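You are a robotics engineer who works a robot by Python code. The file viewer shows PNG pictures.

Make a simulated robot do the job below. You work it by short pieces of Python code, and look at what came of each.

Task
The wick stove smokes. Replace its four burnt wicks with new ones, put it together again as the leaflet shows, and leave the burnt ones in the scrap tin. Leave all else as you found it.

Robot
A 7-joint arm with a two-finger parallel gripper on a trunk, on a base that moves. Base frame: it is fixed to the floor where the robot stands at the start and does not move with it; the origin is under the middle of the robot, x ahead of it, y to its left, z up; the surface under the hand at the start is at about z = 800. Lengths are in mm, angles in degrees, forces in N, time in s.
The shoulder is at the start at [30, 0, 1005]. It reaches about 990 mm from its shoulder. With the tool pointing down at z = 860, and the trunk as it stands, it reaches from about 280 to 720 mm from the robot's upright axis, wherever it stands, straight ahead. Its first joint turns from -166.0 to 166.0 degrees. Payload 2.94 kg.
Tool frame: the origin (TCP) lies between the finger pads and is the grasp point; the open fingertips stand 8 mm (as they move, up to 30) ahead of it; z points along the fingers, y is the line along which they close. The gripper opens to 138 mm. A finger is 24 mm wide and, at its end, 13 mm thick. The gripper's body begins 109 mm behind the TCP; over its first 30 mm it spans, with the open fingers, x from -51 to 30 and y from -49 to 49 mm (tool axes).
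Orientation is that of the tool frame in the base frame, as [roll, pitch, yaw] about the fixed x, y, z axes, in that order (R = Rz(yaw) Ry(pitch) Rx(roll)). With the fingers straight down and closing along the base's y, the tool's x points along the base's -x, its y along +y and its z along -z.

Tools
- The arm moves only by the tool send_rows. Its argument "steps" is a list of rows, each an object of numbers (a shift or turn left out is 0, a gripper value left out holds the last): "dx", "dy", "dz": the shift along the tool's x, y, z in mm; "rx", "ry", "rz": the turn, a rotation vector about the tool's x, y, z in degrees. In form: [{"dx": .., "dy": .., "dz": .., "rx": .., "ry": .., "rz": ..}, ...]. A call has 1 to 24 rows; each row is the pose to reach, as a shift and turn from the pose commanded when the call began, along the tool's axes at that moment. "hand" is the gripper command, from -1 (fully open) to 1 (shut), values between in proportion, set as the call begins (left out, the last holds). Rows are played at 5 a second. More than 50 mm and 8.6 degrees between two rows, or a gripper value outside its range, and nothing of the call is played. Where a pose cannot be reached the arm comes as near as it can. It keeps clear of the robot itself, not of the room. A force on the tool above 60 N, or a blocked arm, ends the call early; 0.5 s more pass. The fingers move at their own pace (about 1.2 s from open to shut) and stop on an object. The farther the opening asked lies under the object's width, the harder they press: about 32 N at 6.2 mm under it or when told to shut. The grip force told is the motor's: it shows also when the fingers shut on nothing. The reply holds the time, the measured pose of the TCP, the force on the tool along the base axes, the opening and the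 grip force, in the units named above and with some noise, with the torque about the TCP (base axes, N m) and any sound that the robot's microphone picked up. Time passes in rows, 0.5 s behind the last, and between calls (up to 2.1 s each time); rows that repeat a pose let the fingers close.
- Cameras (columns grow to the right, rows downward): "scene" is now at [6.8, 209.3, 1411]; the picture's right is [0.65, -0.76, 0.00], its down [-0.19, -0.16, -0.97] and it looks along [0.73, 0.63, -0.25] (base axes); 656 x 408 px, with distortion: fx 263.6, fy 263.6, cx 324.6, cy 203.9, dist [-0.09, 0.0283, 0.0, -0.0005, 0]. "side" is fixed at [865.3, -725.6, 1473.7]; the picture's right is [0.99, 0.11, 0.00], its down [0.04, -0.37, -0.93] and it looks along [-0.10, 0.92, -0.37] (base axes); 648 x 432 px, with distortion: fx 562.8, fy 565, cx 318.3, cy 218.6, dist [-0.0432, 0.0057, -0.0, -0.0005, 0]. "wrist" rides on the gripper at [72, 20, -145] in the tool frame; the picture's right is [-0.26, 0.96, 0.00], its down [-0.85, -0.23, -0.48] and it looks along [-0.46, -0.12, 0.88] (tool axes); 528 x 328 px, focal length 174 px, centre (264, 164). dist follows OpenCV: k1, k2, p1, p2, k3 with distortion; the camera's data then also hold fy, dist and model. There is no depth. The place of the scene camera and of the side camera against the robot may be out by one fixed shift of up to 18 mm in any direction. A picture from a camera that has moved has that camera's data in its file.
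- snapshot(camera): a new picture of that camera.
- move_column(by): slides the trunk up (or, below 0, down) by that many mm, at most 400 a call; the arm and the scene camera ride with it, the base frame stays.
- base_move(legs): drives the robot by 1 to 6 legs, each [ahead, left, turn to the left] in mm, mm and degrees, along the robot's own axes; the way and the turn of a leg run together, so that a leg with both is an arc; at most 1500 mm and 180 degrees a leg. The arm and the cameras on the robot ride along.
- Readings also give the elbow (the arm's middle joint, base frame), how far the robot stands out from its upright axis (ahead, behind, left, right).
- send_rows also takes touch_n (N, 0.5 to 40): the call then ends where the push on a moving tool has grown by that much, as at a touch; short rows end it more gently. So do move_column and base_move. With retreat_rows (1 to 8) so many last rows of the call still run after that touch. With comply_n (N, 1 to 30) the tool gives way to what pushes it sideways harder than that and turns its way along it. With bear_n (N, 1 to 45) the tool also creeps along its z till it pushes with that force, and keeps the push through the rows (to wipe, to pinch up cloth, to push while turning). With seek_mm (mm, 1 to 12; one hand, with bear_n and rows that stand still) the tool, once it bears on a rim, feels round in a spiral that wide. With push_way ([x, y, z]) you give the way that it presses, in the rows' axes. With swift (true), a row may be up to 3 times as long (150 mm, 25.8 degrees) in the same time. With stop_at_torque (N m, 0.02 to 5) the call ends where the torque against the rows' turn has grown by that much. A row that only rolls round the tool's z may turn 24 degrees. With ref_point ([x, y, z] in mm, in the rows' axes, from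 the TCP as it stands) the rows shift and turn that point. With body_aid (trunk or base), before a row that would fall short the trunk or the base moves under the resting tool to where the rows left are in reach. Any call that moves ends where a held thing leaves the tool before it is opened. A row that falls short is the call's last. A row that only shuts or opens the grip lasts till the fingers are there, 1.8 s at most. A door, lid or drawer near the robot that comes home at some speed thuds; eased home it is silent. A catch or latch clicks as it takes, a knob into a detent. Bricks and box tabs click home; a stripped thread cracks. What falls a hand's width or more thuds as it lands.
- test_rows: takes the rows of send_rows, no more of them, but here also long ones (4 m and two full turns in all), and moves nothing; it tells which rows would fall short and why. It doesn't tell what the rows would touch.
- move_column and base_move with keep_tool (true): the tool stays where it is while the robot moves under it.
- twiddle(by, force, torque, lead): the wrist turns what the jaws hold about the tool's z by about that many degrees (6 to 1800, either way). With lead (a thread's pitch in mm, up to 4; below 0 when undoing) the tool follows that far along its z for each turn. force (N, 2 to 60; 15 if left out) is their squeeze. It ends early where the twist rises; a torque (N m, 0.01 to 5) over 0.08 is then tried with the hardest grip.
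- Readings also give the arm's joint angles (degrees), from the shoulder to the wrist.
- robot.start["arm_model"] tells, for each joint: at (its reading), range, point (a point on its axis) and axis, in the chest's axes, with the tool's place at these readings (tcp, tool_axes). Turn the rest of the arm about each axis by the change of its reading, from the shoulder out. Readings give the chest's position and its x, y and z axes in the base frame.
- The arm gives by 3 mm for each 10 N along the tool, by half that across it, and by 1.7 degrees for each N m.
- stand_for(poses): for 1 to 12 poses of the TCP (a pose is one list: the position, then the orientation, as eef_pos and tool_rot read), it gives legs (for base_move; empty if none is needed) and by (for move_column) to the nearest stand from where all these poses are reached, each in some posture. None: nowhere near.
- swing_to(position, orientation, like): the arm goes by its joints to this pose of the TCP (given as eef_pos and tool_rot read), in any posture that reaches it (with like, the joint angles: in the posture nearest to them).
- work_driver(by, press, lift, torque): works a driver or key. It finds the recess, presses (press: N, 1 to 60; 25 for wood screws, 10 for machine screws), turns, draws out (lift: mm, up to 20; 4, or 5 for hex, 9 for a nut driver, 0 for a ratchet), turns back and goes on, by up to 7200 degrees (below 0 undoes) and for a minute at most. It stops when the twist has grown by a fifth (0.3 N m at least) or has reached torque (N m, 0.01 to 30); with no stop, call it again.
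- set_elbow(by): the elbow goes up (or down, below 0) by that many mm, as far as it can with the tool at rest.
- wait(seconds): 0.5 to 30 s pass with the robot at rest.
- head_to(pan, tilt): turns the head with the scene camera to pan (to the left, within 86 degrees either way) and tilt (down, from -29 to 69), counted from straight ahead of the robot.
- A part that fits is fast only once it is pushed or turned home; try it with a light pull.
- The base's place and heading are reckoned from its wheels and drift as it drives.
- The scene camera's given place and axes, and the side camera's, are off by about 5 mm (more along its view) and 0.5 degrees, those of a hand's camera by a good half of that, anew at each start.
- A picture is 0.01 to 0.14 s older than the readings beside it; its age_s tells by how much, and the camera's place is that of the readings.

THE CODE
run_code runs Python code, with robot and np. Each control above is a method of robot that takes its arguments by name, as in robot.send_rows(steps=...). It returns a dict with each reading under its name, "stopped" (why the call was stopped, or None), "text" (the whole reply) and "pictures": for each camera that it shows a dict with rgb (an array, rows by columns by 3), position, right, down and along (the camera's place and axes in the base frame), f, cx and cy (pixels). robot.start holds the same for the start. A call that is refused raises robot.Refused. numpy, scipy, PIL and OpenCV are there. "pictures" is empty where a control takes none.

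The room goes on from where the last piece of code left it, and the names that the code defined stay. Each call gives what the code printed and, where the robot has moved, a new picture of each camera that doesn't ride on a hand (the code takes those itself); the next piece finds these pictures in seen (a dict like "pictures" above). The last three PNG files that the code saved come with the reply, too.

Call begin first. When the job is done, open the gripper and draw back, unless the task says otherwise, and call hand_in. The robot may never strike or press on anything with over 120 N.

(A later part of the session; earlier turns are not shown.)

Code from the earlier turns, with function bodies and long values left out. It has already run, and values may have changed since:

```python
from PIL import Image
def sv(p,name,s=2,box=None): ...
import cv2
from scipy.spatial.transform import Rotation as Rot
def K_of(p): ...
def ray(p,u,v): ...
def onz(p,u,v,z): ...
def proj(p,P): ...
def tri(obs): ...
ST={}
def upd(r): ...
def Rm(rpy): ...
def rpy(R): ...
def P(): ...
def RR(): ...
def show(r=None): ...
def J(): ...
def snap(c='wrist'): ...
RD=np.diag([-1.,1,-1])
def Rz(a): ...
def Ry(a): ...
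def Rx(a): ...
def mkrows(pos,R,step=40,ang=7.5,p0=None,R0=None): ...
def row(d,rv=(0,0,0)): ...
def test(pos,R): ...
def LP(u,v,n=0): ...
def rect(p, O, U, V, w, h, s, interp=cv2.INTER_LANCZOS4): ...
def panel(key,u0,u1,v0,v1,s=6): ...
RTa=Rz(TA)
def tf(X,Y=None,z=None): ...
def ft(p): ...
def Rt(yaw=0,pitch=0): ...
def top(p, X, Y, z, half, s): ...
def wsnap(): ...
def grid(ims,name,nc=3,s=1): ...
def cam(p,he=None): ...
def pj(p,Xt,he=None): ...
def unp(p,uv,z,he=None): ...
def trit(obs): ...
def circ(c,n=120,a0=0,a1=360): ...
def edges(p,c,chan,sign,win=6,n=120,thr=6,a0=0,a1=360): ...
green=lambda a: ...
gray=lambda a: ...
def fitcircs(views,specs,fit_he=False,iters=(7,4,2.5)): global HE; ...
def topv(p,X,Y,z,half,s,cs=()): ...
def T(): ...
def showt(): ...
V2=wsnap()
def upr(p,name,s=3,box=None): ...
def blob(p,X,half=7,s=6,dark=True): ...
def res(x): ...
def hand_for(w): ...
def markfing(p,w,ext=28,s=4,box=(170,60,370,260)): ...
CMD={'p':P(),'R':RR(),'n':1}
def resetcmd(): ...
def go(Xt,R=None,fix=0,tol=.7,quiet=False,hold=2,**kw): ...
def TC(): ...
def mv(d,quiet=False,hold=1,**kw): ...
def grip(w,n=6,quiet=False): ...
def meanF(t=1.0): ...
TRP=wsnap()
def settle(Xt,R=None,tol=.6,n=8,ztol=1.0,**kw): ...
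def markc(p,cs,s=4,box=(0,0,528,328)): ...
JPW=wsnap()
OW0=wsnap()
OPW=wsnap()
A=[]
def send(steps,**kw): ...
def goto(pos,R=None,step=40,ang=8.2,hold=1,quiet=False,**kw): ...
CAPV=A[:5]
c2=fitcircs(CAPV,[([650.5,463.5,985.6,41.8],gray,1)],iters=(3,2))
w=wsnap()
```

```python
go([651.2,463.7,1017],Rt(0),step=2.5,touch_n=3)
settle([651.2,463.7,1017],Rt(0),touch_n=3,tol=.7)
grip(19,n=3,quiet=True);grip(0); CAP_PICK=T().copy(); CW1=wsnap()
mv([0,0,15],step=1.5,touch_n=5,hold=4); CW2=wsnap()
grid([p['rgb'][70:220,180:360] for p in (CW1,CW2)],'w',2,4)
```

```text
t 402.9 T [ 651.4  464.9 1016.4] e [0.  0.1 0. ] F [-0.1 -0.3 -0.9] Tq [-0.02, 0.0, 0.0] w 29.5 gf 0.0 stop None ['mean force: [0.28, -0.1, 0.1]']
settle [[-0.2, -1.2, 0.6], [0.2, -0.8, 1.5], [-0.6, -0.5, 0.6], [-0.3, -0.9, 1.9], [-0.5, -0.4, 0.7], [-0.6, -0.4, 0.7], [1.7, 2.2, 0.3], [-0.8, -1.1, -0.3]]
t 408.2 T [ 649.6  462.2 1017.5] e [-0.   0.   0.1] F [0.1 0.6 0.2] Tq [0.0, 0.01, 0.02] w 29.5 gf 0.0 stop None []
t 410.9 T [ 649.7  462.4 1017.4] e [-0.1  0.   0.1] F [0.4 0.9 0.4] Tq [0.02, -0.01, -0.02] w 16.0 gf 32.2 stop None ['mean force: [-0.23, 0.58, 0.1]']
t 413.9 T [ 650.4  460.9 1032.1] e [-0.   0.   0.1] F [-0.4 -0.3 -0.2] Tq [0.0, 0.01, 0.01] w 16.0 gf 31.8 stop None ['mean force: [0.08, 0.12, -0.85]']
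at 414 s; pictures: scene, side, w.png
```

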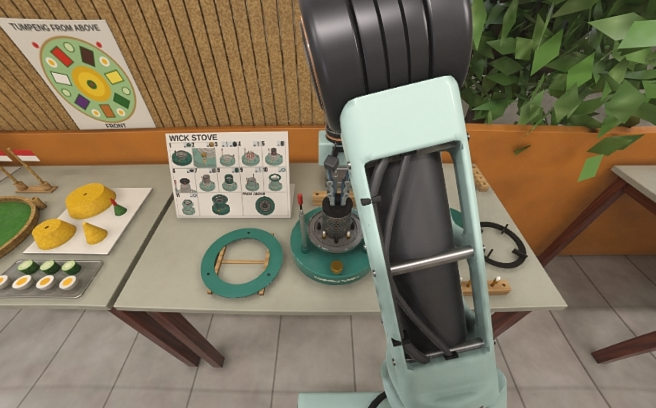

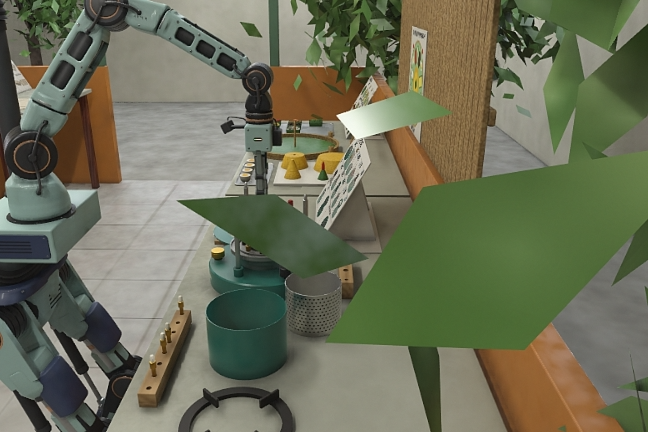

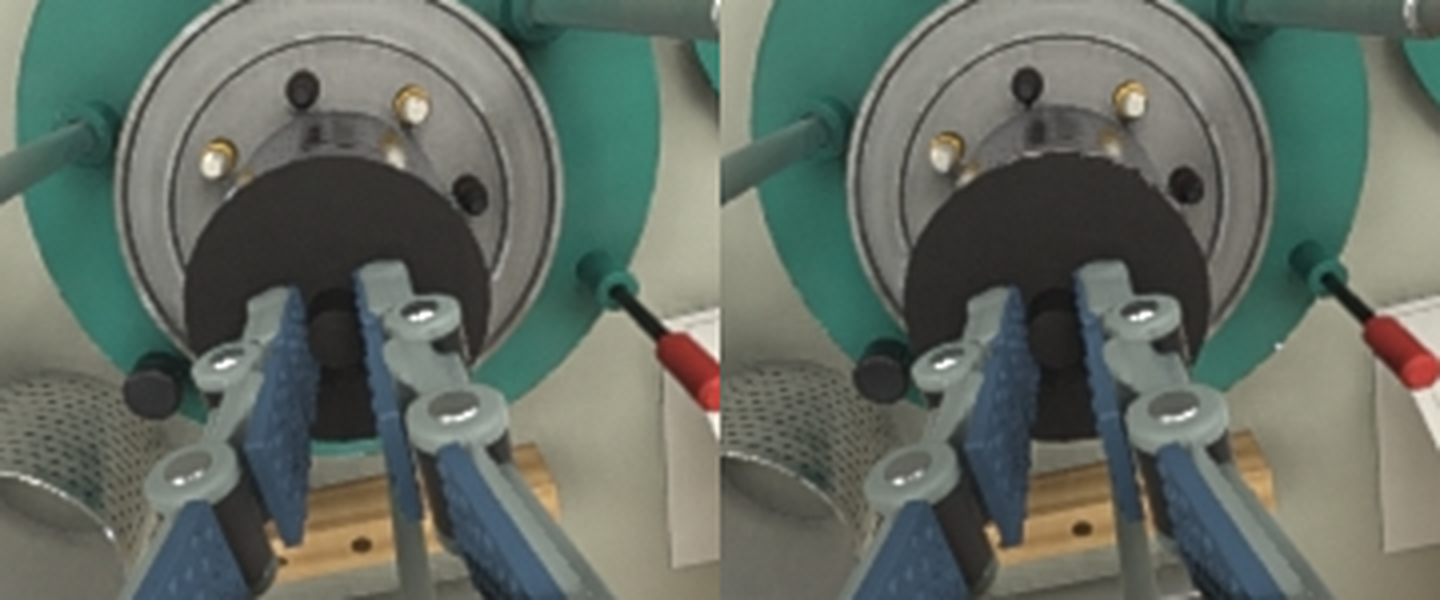

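```python
go([651,464,1095],Rt(0),step=12,quiet=True,hold=0)
sv(snap('side'),'d',6,(210,130,320,230))
go([518,925,1095],Rt(0),step=35,quiet=True,hold=0)
go([518,925,870],Rt(0),step=25);J()
w=wsnap();sv(w,'w',2)
go([518,925,848],Rt(0),step=4,touch_n=2.5,quiet=True)
if not ST['stopped']: mv([0,0,-20],step=1,touch_n=2,hold=0)
print(meanF())
```

```text
t 421.3 T [517.7 924.8 869.6] e [ 0.3 -0.1  0.1] F [ 0.2  0.2 -1. ] Tq [-0.0, -0.03, -0.02] w 16.0 gf 31.9 stop None ['mean force: [0.03, -0.09, -1.2]']
J [-63.1, 65.1, -15.7, 54.9, 16.4, 61.6, 48.2] elbow [234.4, 704.9, 1281.0] base [75.7, 384.7, 6.2] trunk [-378.0, 75.0]
t 425.4 T [518.2 925.5 842. ] e [ 0.2 -0.1  0.1] F [-0.4 -0.3  0. ] Tq [-0.05, 0.02, 0.03] w 16.0 gf 31.7 stop stopped in row 9: the force on the tool changed by as much as was asked; the commanded pose now lies on the row's line, as far along as the tool got ["stopped in row 9: the force on the tool changed by as much as was asked; the commanded pose now lies on the row's line, as far along as the tool got"]
[-0.2 -0.4 -0.1]
at 426 s; pictures: scene, side, d.png, w.png
```

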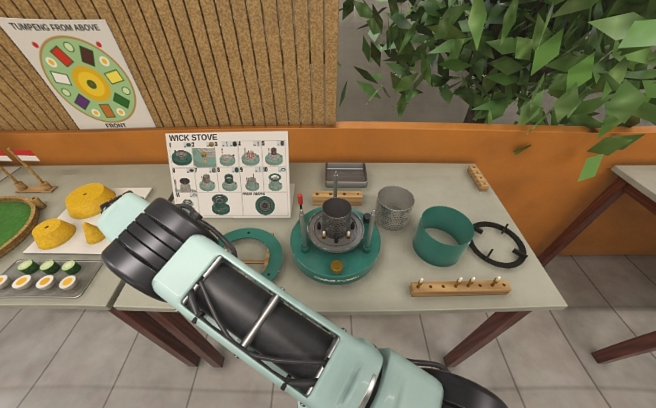

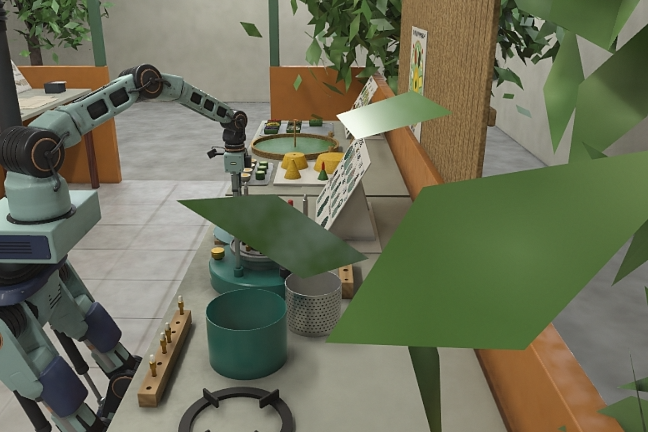

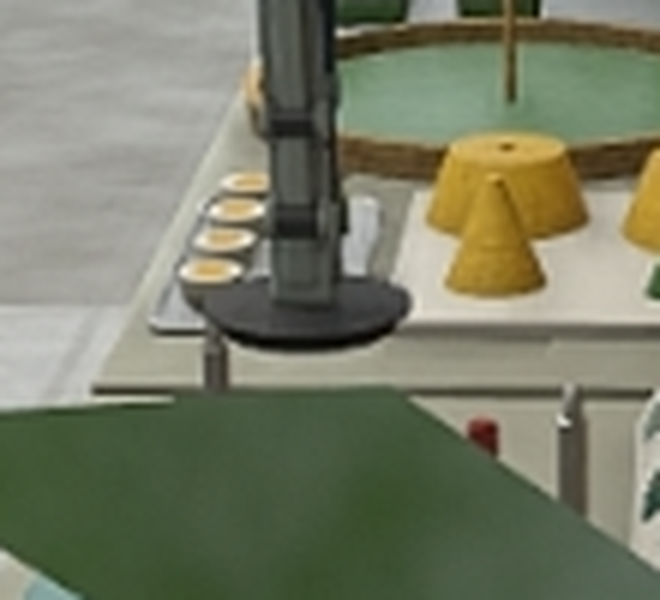

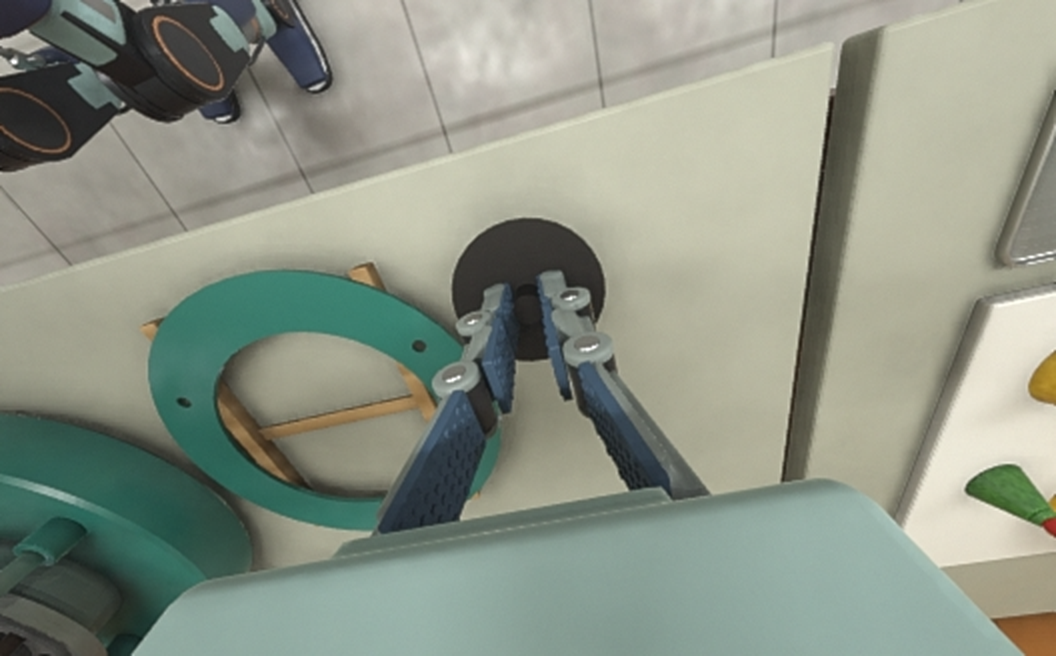

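```python
CAP_PARK=T().copy(); grip(32); CPW=wsnap()
mv([0,0,40],step=8,quiet=True,hold=0)
go([530,880,1095],Rt(0),quiet=True,hold=0,hand=hand_for(100))
A=[]
for X,Y,z,yaw in [(700,490,1085,0),(640,400,1085,40),(590,463,1085,0),(651,464,1030,0)]:
    if z<1050: go([X,Y,1085],Rt(yaw),quiet=True,hold=0)
    go([X,Y,z],Rt(yaw),quiet=True,hold=3); A.append(wsnap())
c3=fitcircs(A,[([651,464,983,39.5],gray,0)],iters=(3,2,2));print(c3)
grid([markc(p,c3,4,(170,30,370,210)) for p in A],'b',2)
```

```text
t 428.1 T [518.3 925.7 842. ] e [-0.3  0.   0.1] F [ 0.3 -0.4 -0.4] Tq [0.02, 0.04, -0.03] w 32.0 gf 0.1 stop None ['mean force: [-0.17, -0.18, -0.01]']
med res 0.47 238
[array([650. , 462.4, 983.5,  40.5])]
at 440 s; pictures: scene, side, b.png
```

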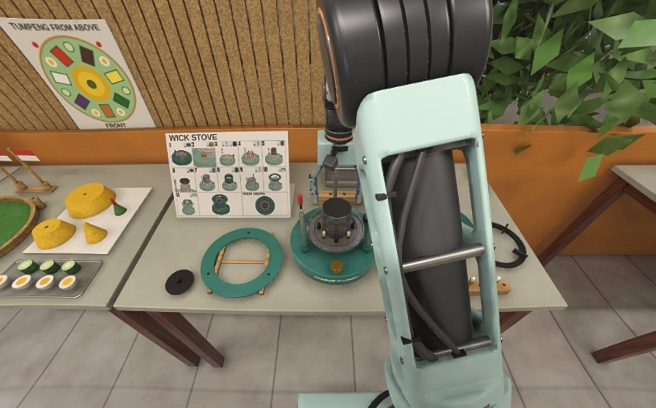

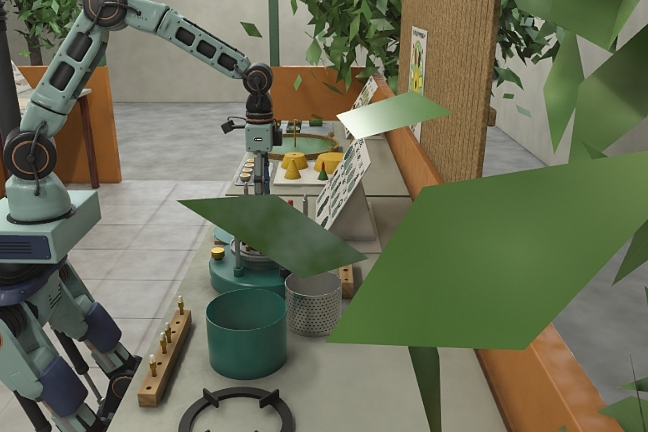

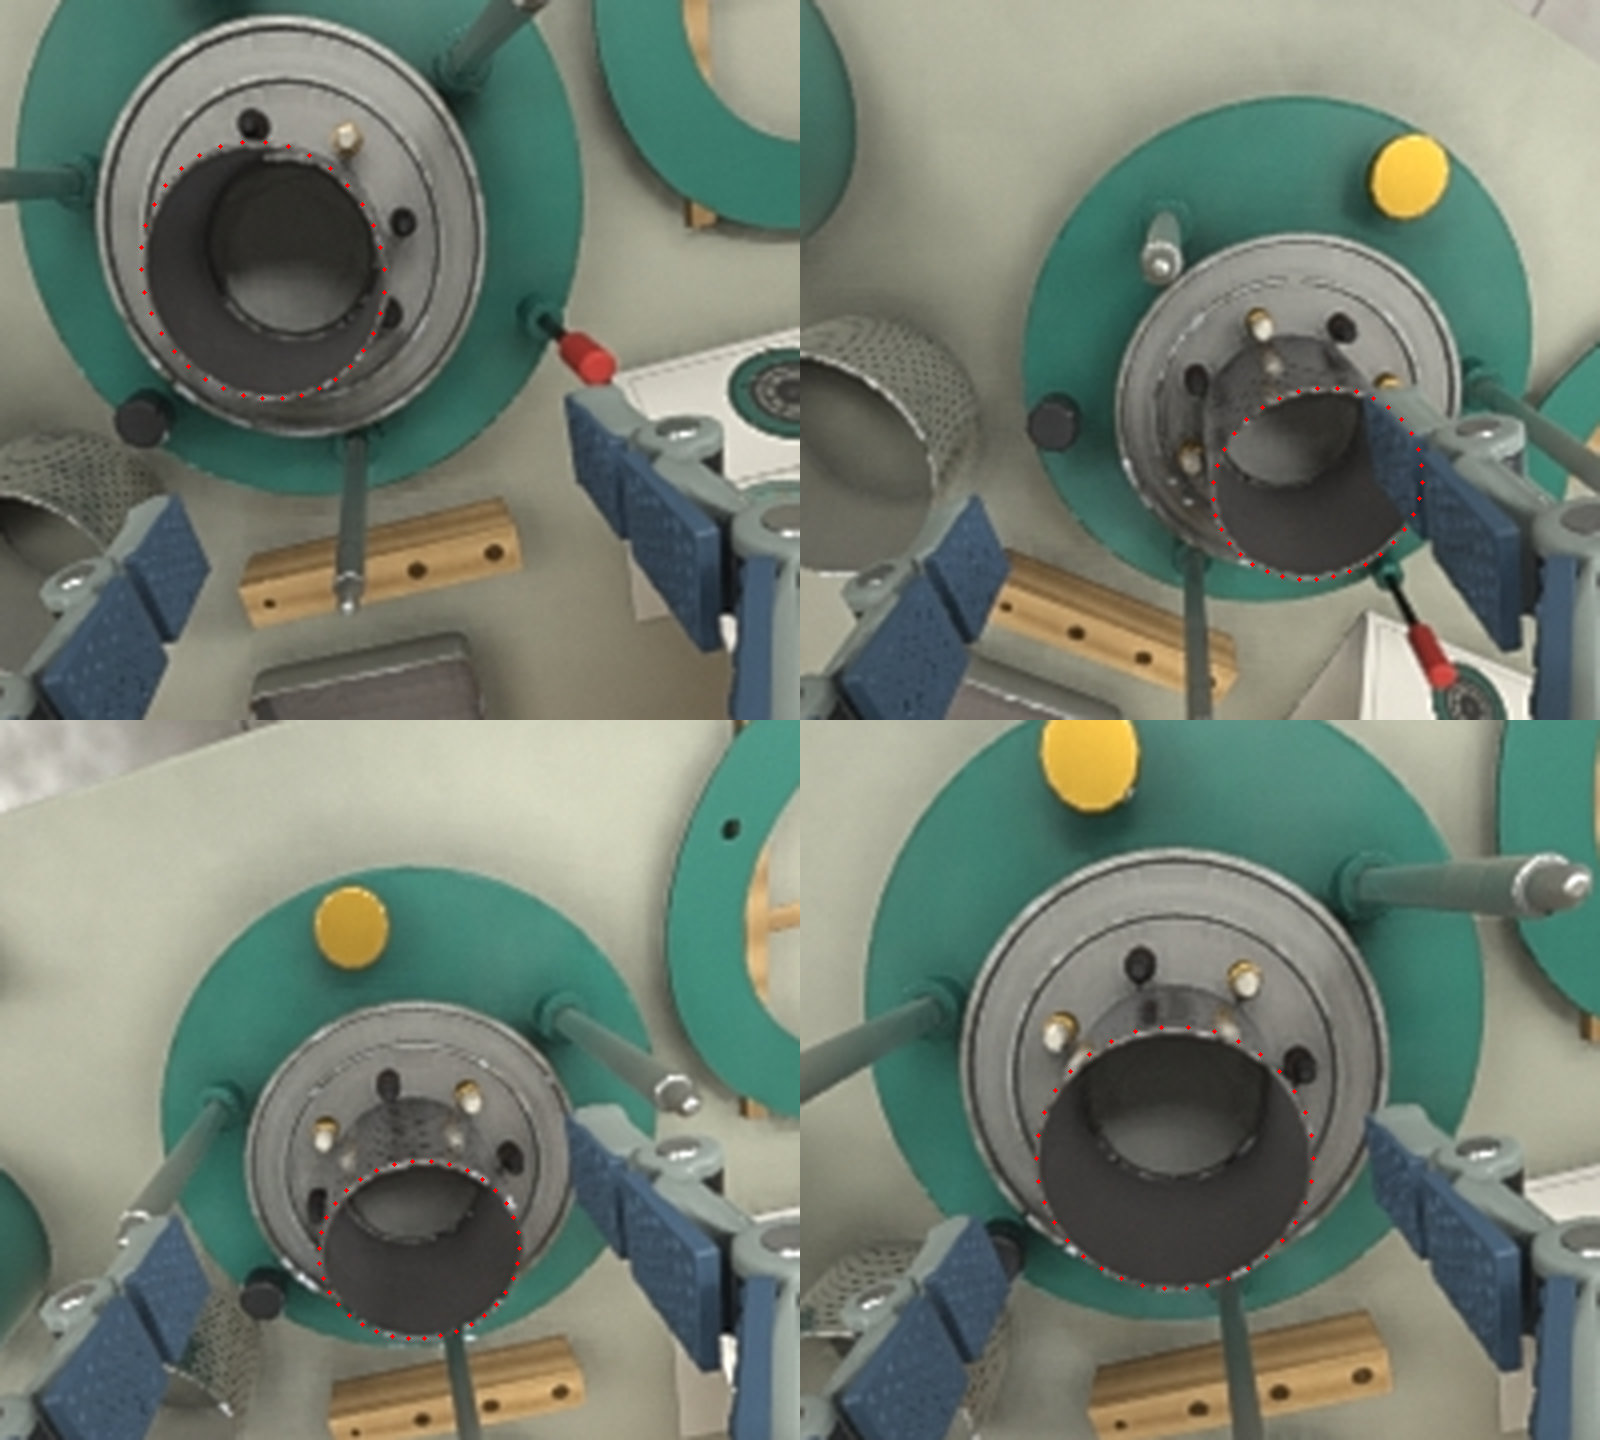

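```python
grip(94,n=3,quiet=True)
go([650.8,463.4,986],Rt(0),step=3,touch_n=3)
settle([650.8,463.4,986],Rt(0),touch_n=3,tol=.8,n=10)
IW0=wsnap()
grip(84,n=3,quiet=True);grip(68); IN_PICK=T().copy(); IW1=wsnap()
mv([0,0,12],step=1.5,touch_n=5,hold=3); IW2=wsnap()
if not ST['stopped']:
    mv([0,0,30],step=2,touch_n=3,hold=1)
IW3=wsnap()
grid([p['rgb'][40:220,170:370] for p in (IW0,IW1,IW2,IW3)],'w',2,3.5)
```

```text
t 444.1 T [652.3 463.8 985. ] e [-0.  0.  0.] F [-0.6  0.1 -0.4] Tq [0.02, -0.03, -0.03] w 94.2 gf 0.0 stop None ['mean force: [-0.25, 0.33, -0.14]']
settle [[-1.5, -0.4, 1.0], [0.6, 1.2, 0.5], [-0.5, 0.2, 0.5]]
t 445.4 T [651.3 463.2 985.5] e [-0.1  0.   0. ] F [-0.1 -0.3 -0.2] Tq [0.01, -0.01, 0.02] w 94.2 gf 0.1 stop None []
t 448.1 T [651.2 463.1 985.7] e [-0.1  0.  -0.1] F [-0.9 -0.   1.4] Tq [-0.03, -0.03, 0.0] w 81.2 gf 31.8 stop None ['mean force: [-0.31, -0.12, 0.3]']
t 450.5 T [650.8 465.  997.6] e [-0.1  0.   0. ] F [-0.4 -0.2 -1. ] Tq [-0.02, 0.0, 0.01] w 81.2 gf 31.6 stop None ['mean force: [-0.04, -0.17, -1.34]']
t 453.9 T [ 648.5  464.6 1027.6] e [-0.1  0.   0. ] F [ 0.3  0.7 -0.7] Tq [-0.01, -0.06, 0.01] w 81.2 gf 31.8 stop None []
at 454 s; pictures: scene, side, w.png
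```

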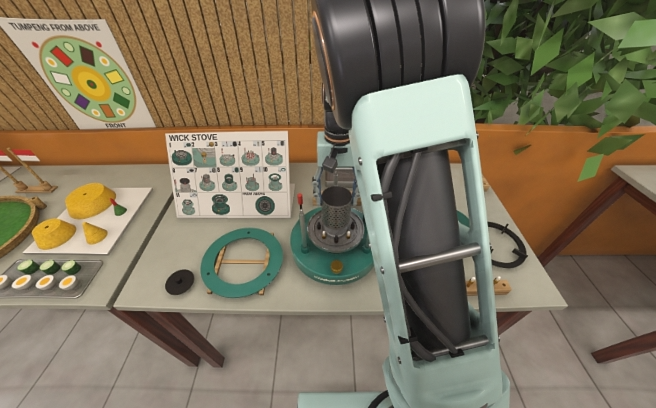

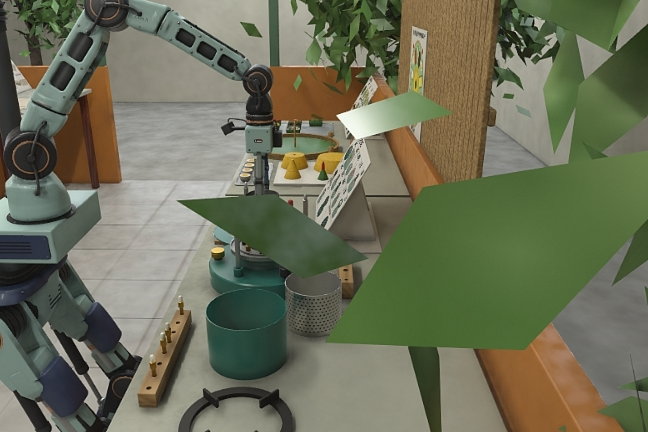

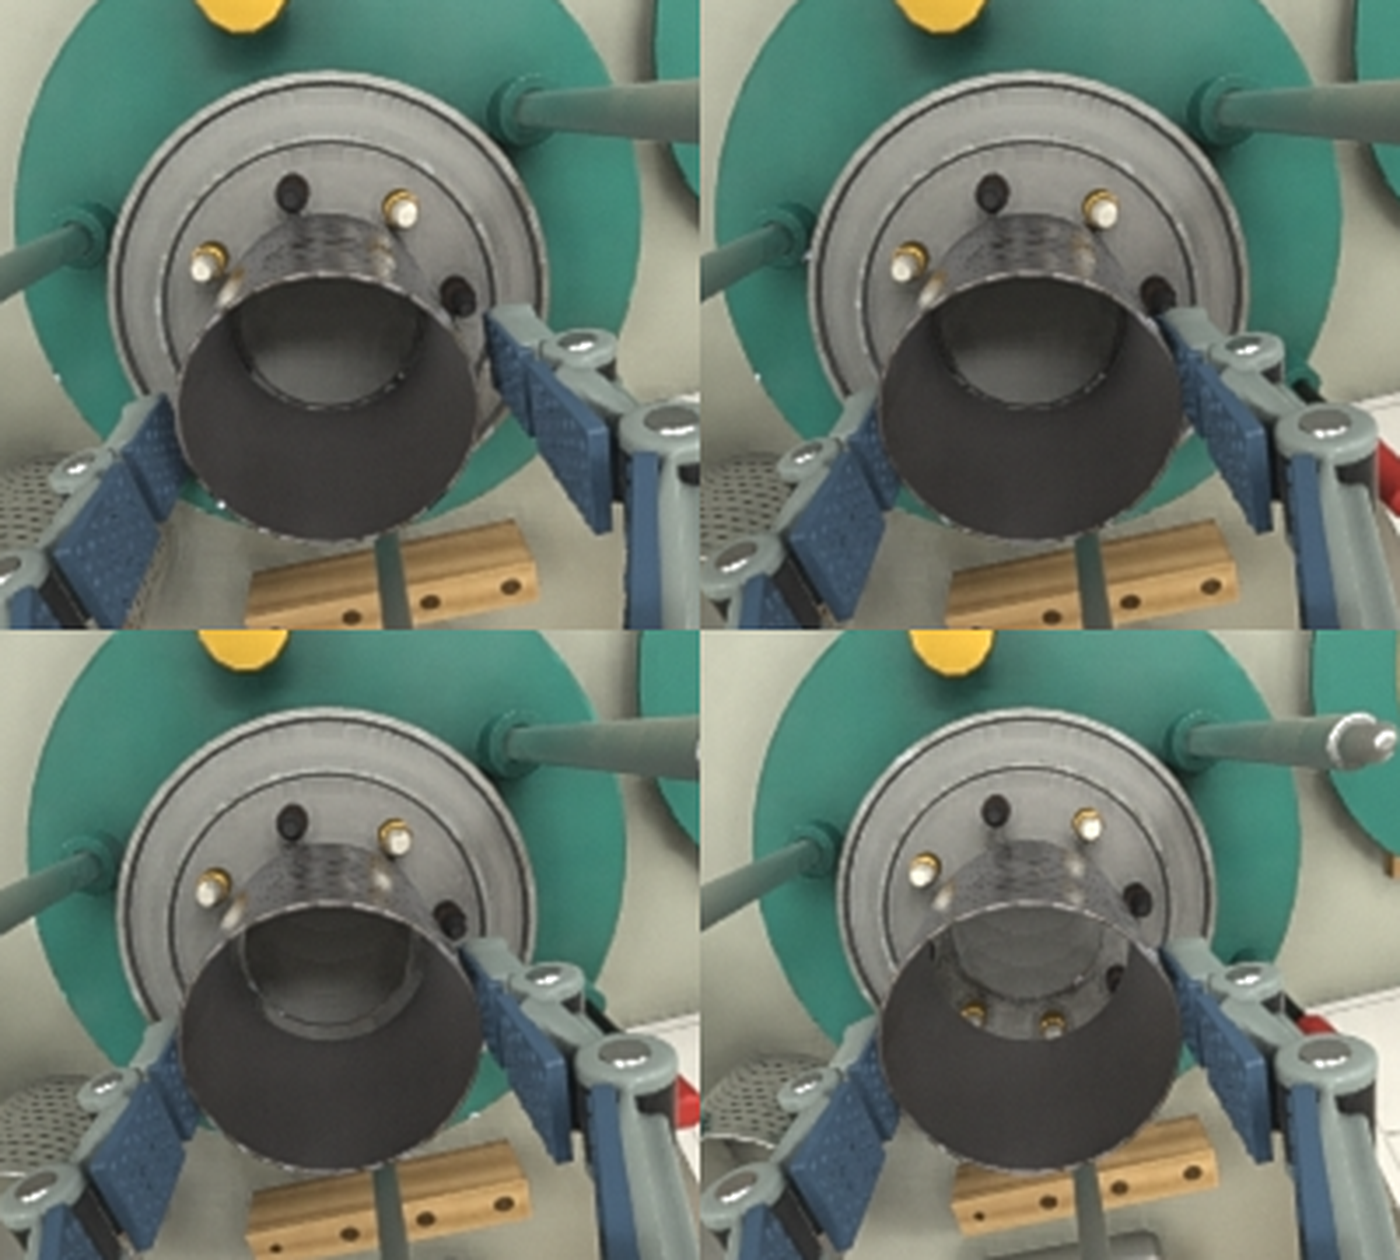

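```python
go([651,464,1142],Rt(0),step=12,quiet=True,hold=0)
go([575,270,1142],Rt(0),step=25,quiet=True,hold=0)
go([575,270,1000],Rt(0),step=20,quiet=True)
w=wsnap();sv(w,'w',2)
go([575,270,935],Rt(0),step=5,touch_n=3)
go([575,270,902],Rt(0),step=4,touch_n=2.5,quiet=True)
if not ST['stopped']: mv([0,0,-20],step=1,touch_n=2,hold=0)
print(meanF())
w=wsnap();sv(w,'a',2)
```

```text
t 464.1 T [574.9 269.6 934.1] e [-0.  0.  0.] F [-0.8  1.1 -1. ] Tq [-0.01, 0.01, 0.03] w 81.2 gf 32.4 stop None ['mean force: [-0.05, 0.12, -1.17]']
t 469.8 T [575.6 271.  891.4] e [-0.1  0.   0. ] F [-0.4  0.9 -0.5] Tq [-0.03, -0.03, -0.02] w 81.2 gf 31.7 stop stopped in row 14: the force on the tool changed by as much as was asked; the commanded pose now lies on the row's line, as far along as the tool got ["stopped in row 14: the force on the tool changed by as much as was asked; the commanded pose now lies on the row's line, as far along as the tool got"]
[-0.   0.1 -0. ]
at 471 s; pictures: scene, side, w.png, a.png
```

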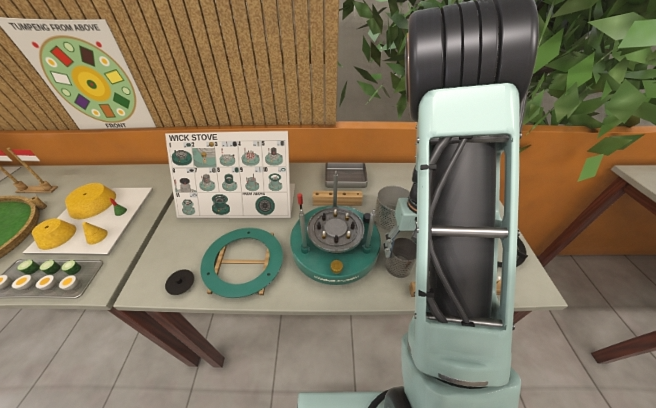

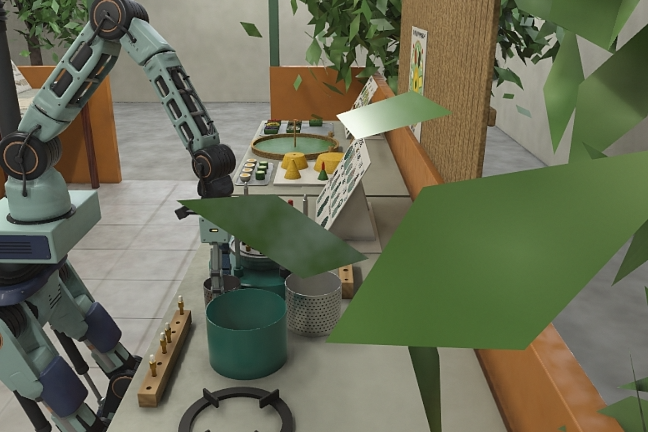

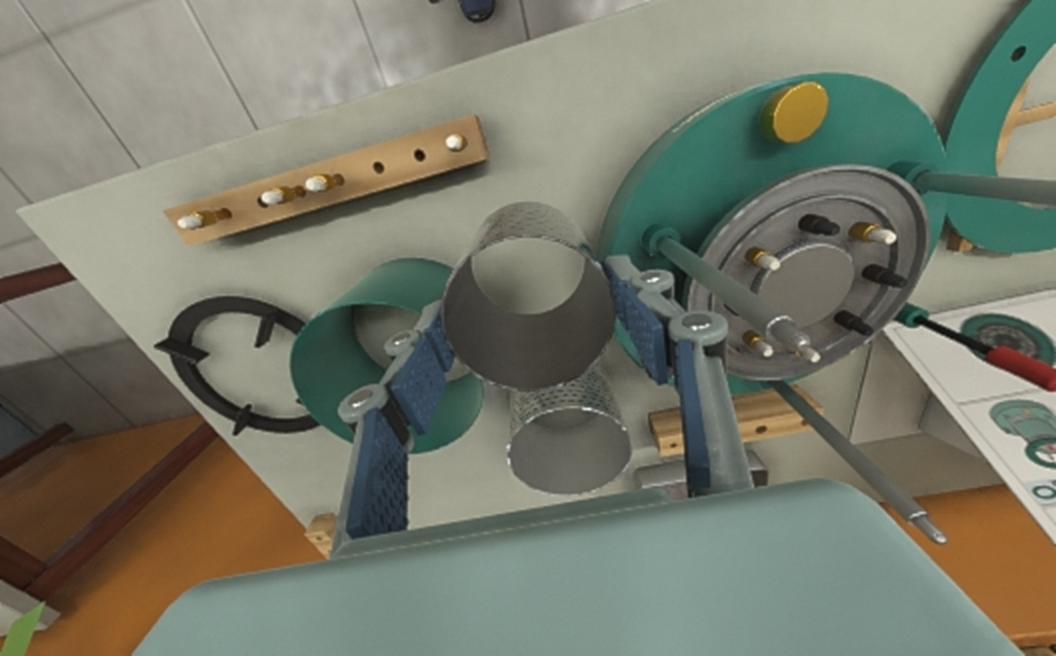

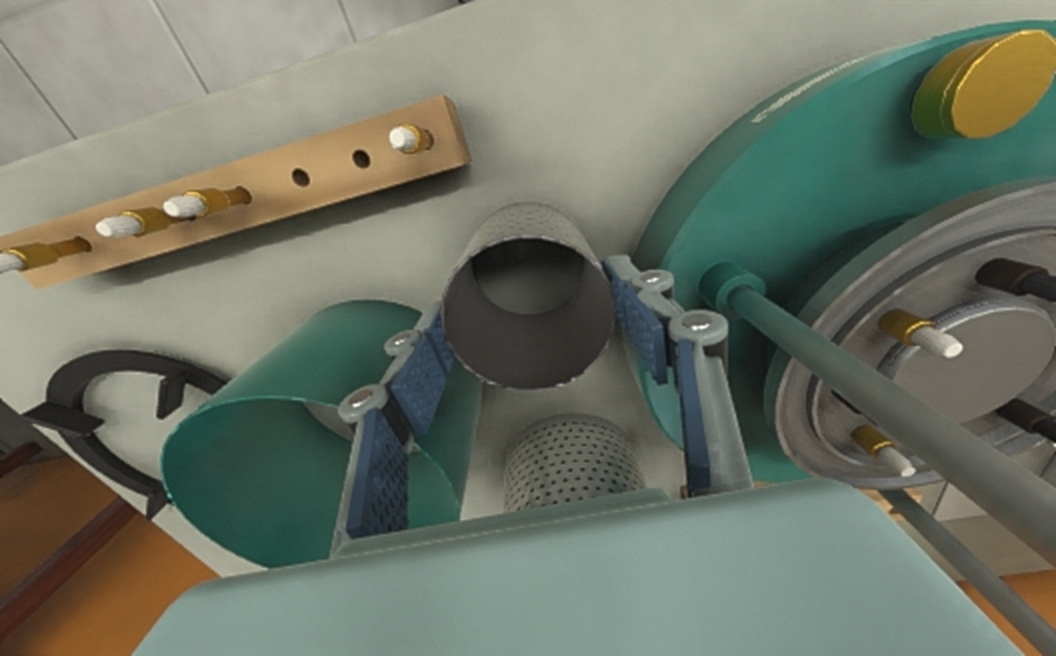

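```python
IN_PARK=T().copy(); grip(93); IPW=wsnap()
mv([0,0,45],step=6,quiet=True,hold=0)
go([575,270,1090],Rt(0),quiet=True,hold=0,step=25)
go([620,380,1090],Rt(0),quiet=True,hold=0,hand=-1.)
B=[]
for X,Y,z,yaw,pit in [(720,484,1065,0,0),(651,464,1065,90,0),(651,464,1065,0,0),(651,464,1065,-90,0),(651,464,1065,0,0),(651,464,990,0,0),(651,464,950,0,0)]:
    go([X,Y,z],Rt(yaw,pit),quiet=True,hold=3,step=25,**({'touch_n':4} if z<1050 else {})); B.append(wsnap())
showt()
grid([topv(p,651,464,894,95,2.8) for p in B[:4]+B[5:]],'a',3)
sv(B[-1],'w',3)
```

```text
t 472.4 T [575.7 271.  891.4] e [-0.1  0.   0. ] F [ 0.  -0.5 -0.1] Tq [-0.0, -0.01, -0.02] w 93.0 gf 0.0 stop None ['mean force: [-0.04, -0.07, -0.18]']
t 496.8 T [650.2 462.8 948.4] e [-0.   0.1  0.1] F [ 0.1 -0.2  0. ] Tq [0.0, 0.0, 0.0] w 137.7 gf 0.2 stop None ['mean force: [0.05, 0.01, -0.37]']
at 497 s; pictures: scene, side, a.png, w.png
```

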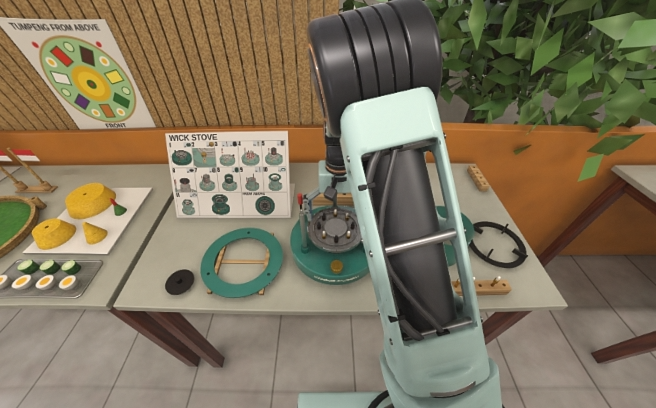

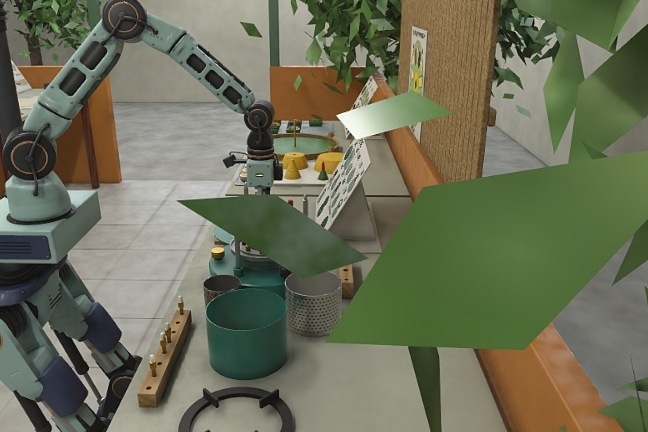

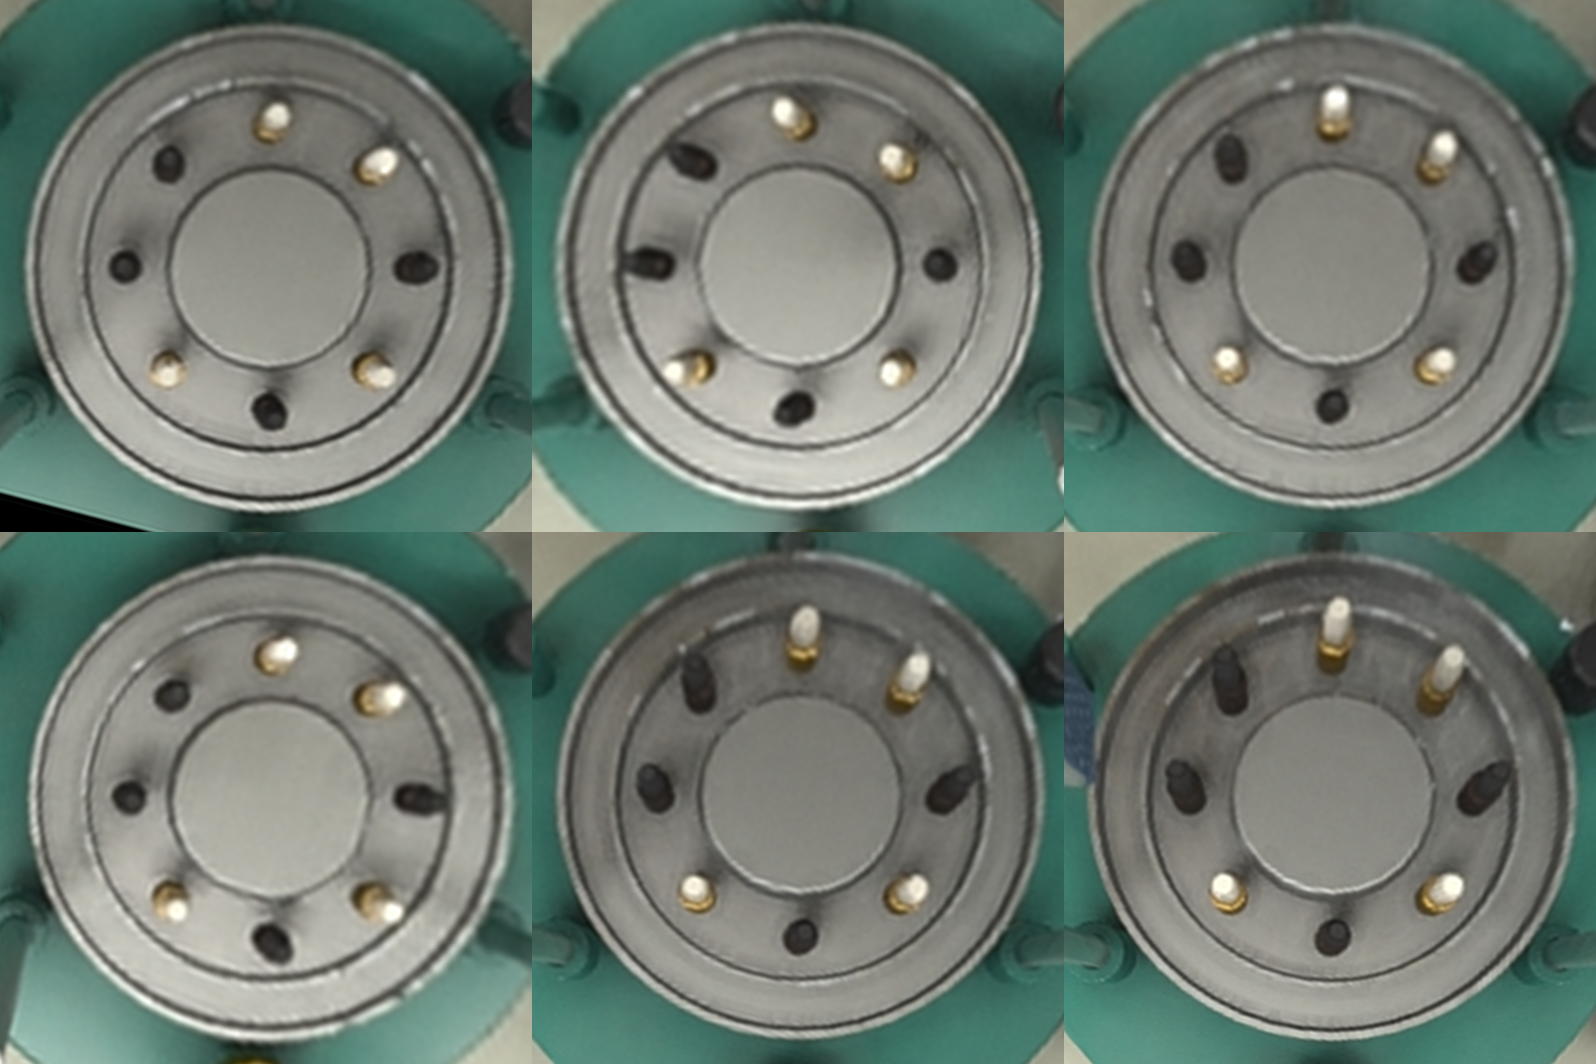

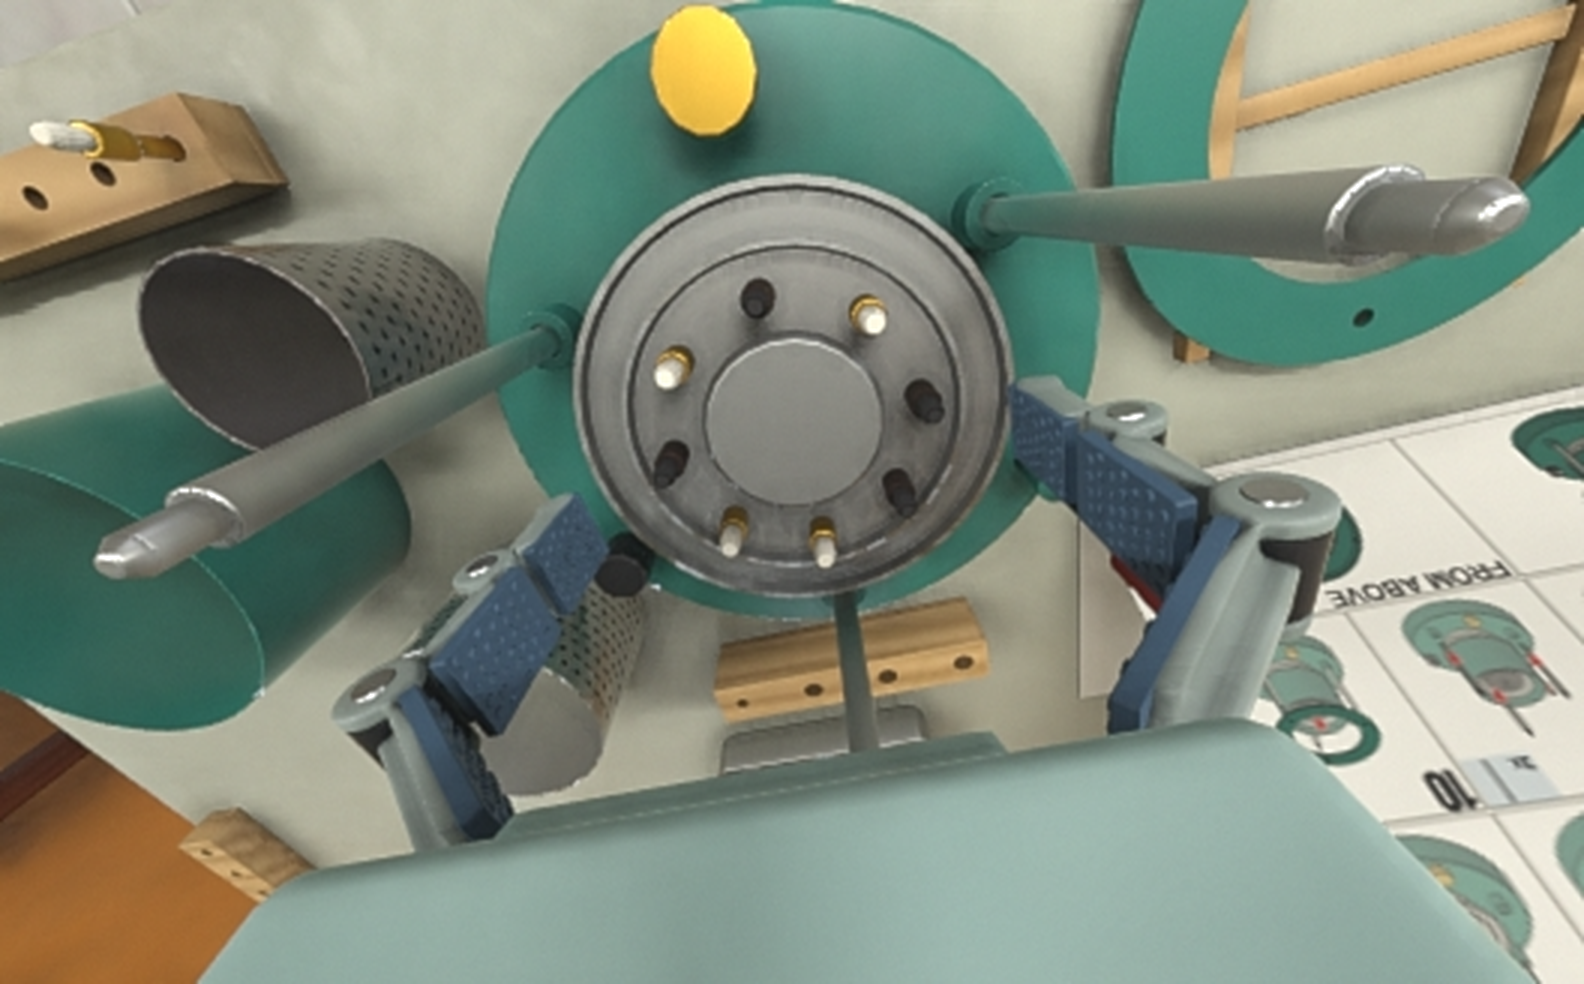

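```python
p=B[-1]
def px(x,y,s=3): return (x+.5)/s-.5,(y+.5)/s-.5
def frompanel(p,X,Y,z,half,s,x,y): return pj(p,[X+half-(y+.5)/s,Y+half-(x+.5)/s,z])[0]
# wick top (right-front white) from several rectified views
Bs=B[:4]+B[5:]
obs=[(Bs[i],*frompanel(Bs[i],651,464,894,95,2.8,x-532*(i%3),y-532*(i//3))) for i,(x,y) in enumerate([(383,374),(891,370),(1442,359),(392,908),(913,887),(1449,886)])]
print('white top',trit(obs))
print('post tip',trit([(B[-1],*px(1515,200)),(OW0,*px(903,159,2.2)),(B[2],*pj(B[2],[597.5,556.7,1031])[0])][:2]))
Image.fromarray(np.hstack([topv(B[0],1000,460,830,120,2.2),topv(B[1],1000,460,830,120,2.2),topv(V2,1000,460,830,120,2.2)])).save('a.png')
# side elevation of the new wicks in the plane of the rack
def elev(p,X,Y0,Y1,z0,z1,s): return rect(cam(p),tf(X,Y1,z1),tf(0,-1,0),np.array([0,0,-1.]),Y1-Y0,z1-z0,s)
Image.fromarray(np.hstack([elev(JPW,488.3,70,150,820,900,8),elev(TRP,488.3,0,80,820,900,8)])).save('b.png')
```

```text
white top (array([615.1, 427.7, 916.3]), [0.4, 0.0, 0.4, 1.0, 0.7, 0.4])
post tip (array([ 597.3,  554.2, 1030.3]), [0.7, 0.7])
at 497 s; pictures: a.png, b.png
```

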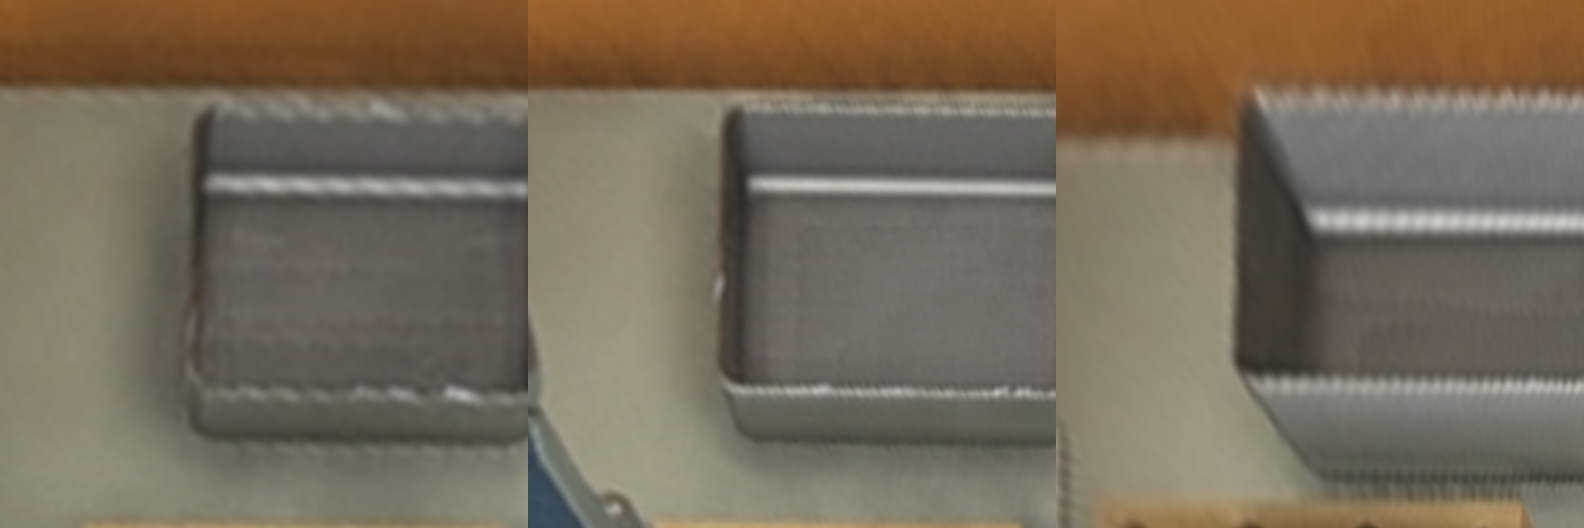

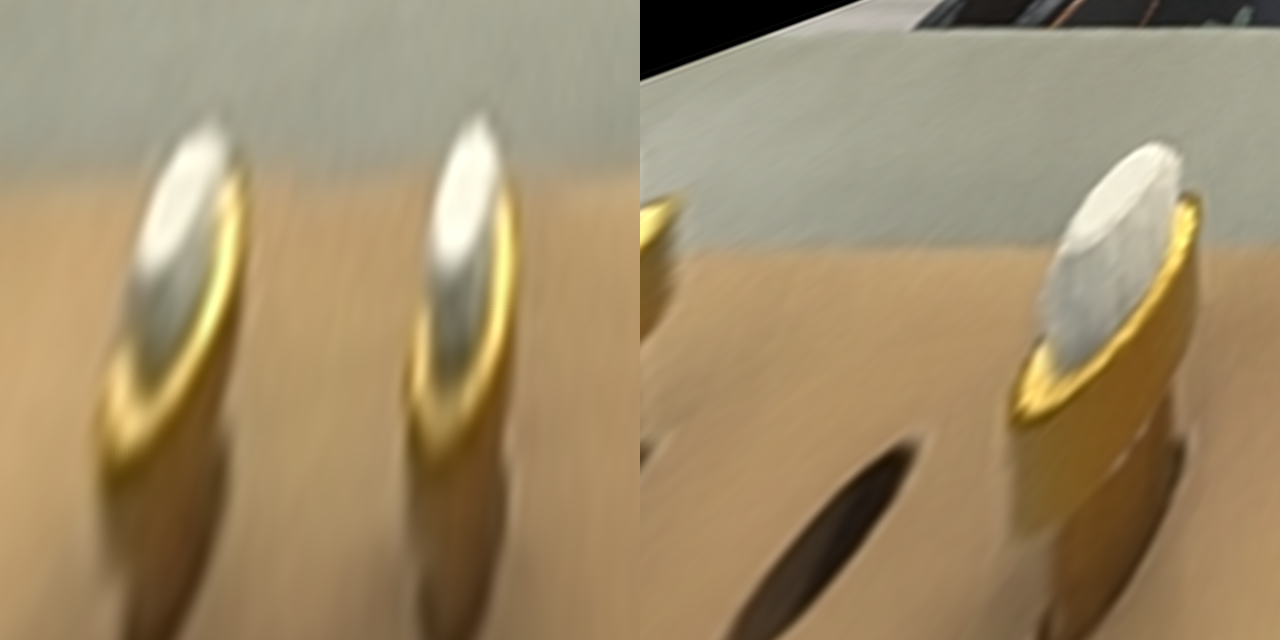

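```python
def elev2(p,X,Y,z0,z1,half=16,s=10):
    q=cam(p); c=ft(q['position']); v=np.array([X-c[0],Y-c[1],0]); print('elev angle',np.degrees(np.arctan2(c[2]-(z0+z1)/2,np.linalg.norm(v))).round(1)); v/=np.linalg.norm(v); u=np.array([v[1],-v[0],0])
    im=rect(q,tf(np.array([X,Y,z1])-u*half),tf(u),np.array([0,0,-1.]),2*half,z1-z0,s).copy()
    for z in range(int(z0),int(z1)+1):
        if z%5==0:
            y=int((z1-z)*s); cv2.line(im,(0,y),(14,y),(255,0,0),1); cv2.putText(im,str(z),(16,y+4),0,.45,(255,0,0),1)
    return im
Image.fromarray(np.hstack([elev2(IPW,614.6,427,875,935),elev2(IPW,599.5,463,875,935),elev2(OPW,651,411.5,875,935),elev2(B[-1],488.9,237.7,825,885),elev2(IPW,488,93.6,825,885)])).save('b.png')
Image.fromarray(np.hstack([topv(B[0],1000,400,832,120,2.2),topv(B[1],1000,400,832,120,2.2),topv(V2,1000,400,832,120,2.2)])).save('a.png')
```

```text
elev angle 36.3
elev angle 33.2
elev angle 41.9
elev angle 42.5
elev angle 42.7
at 497 s; pictures: b.png, a.png
```

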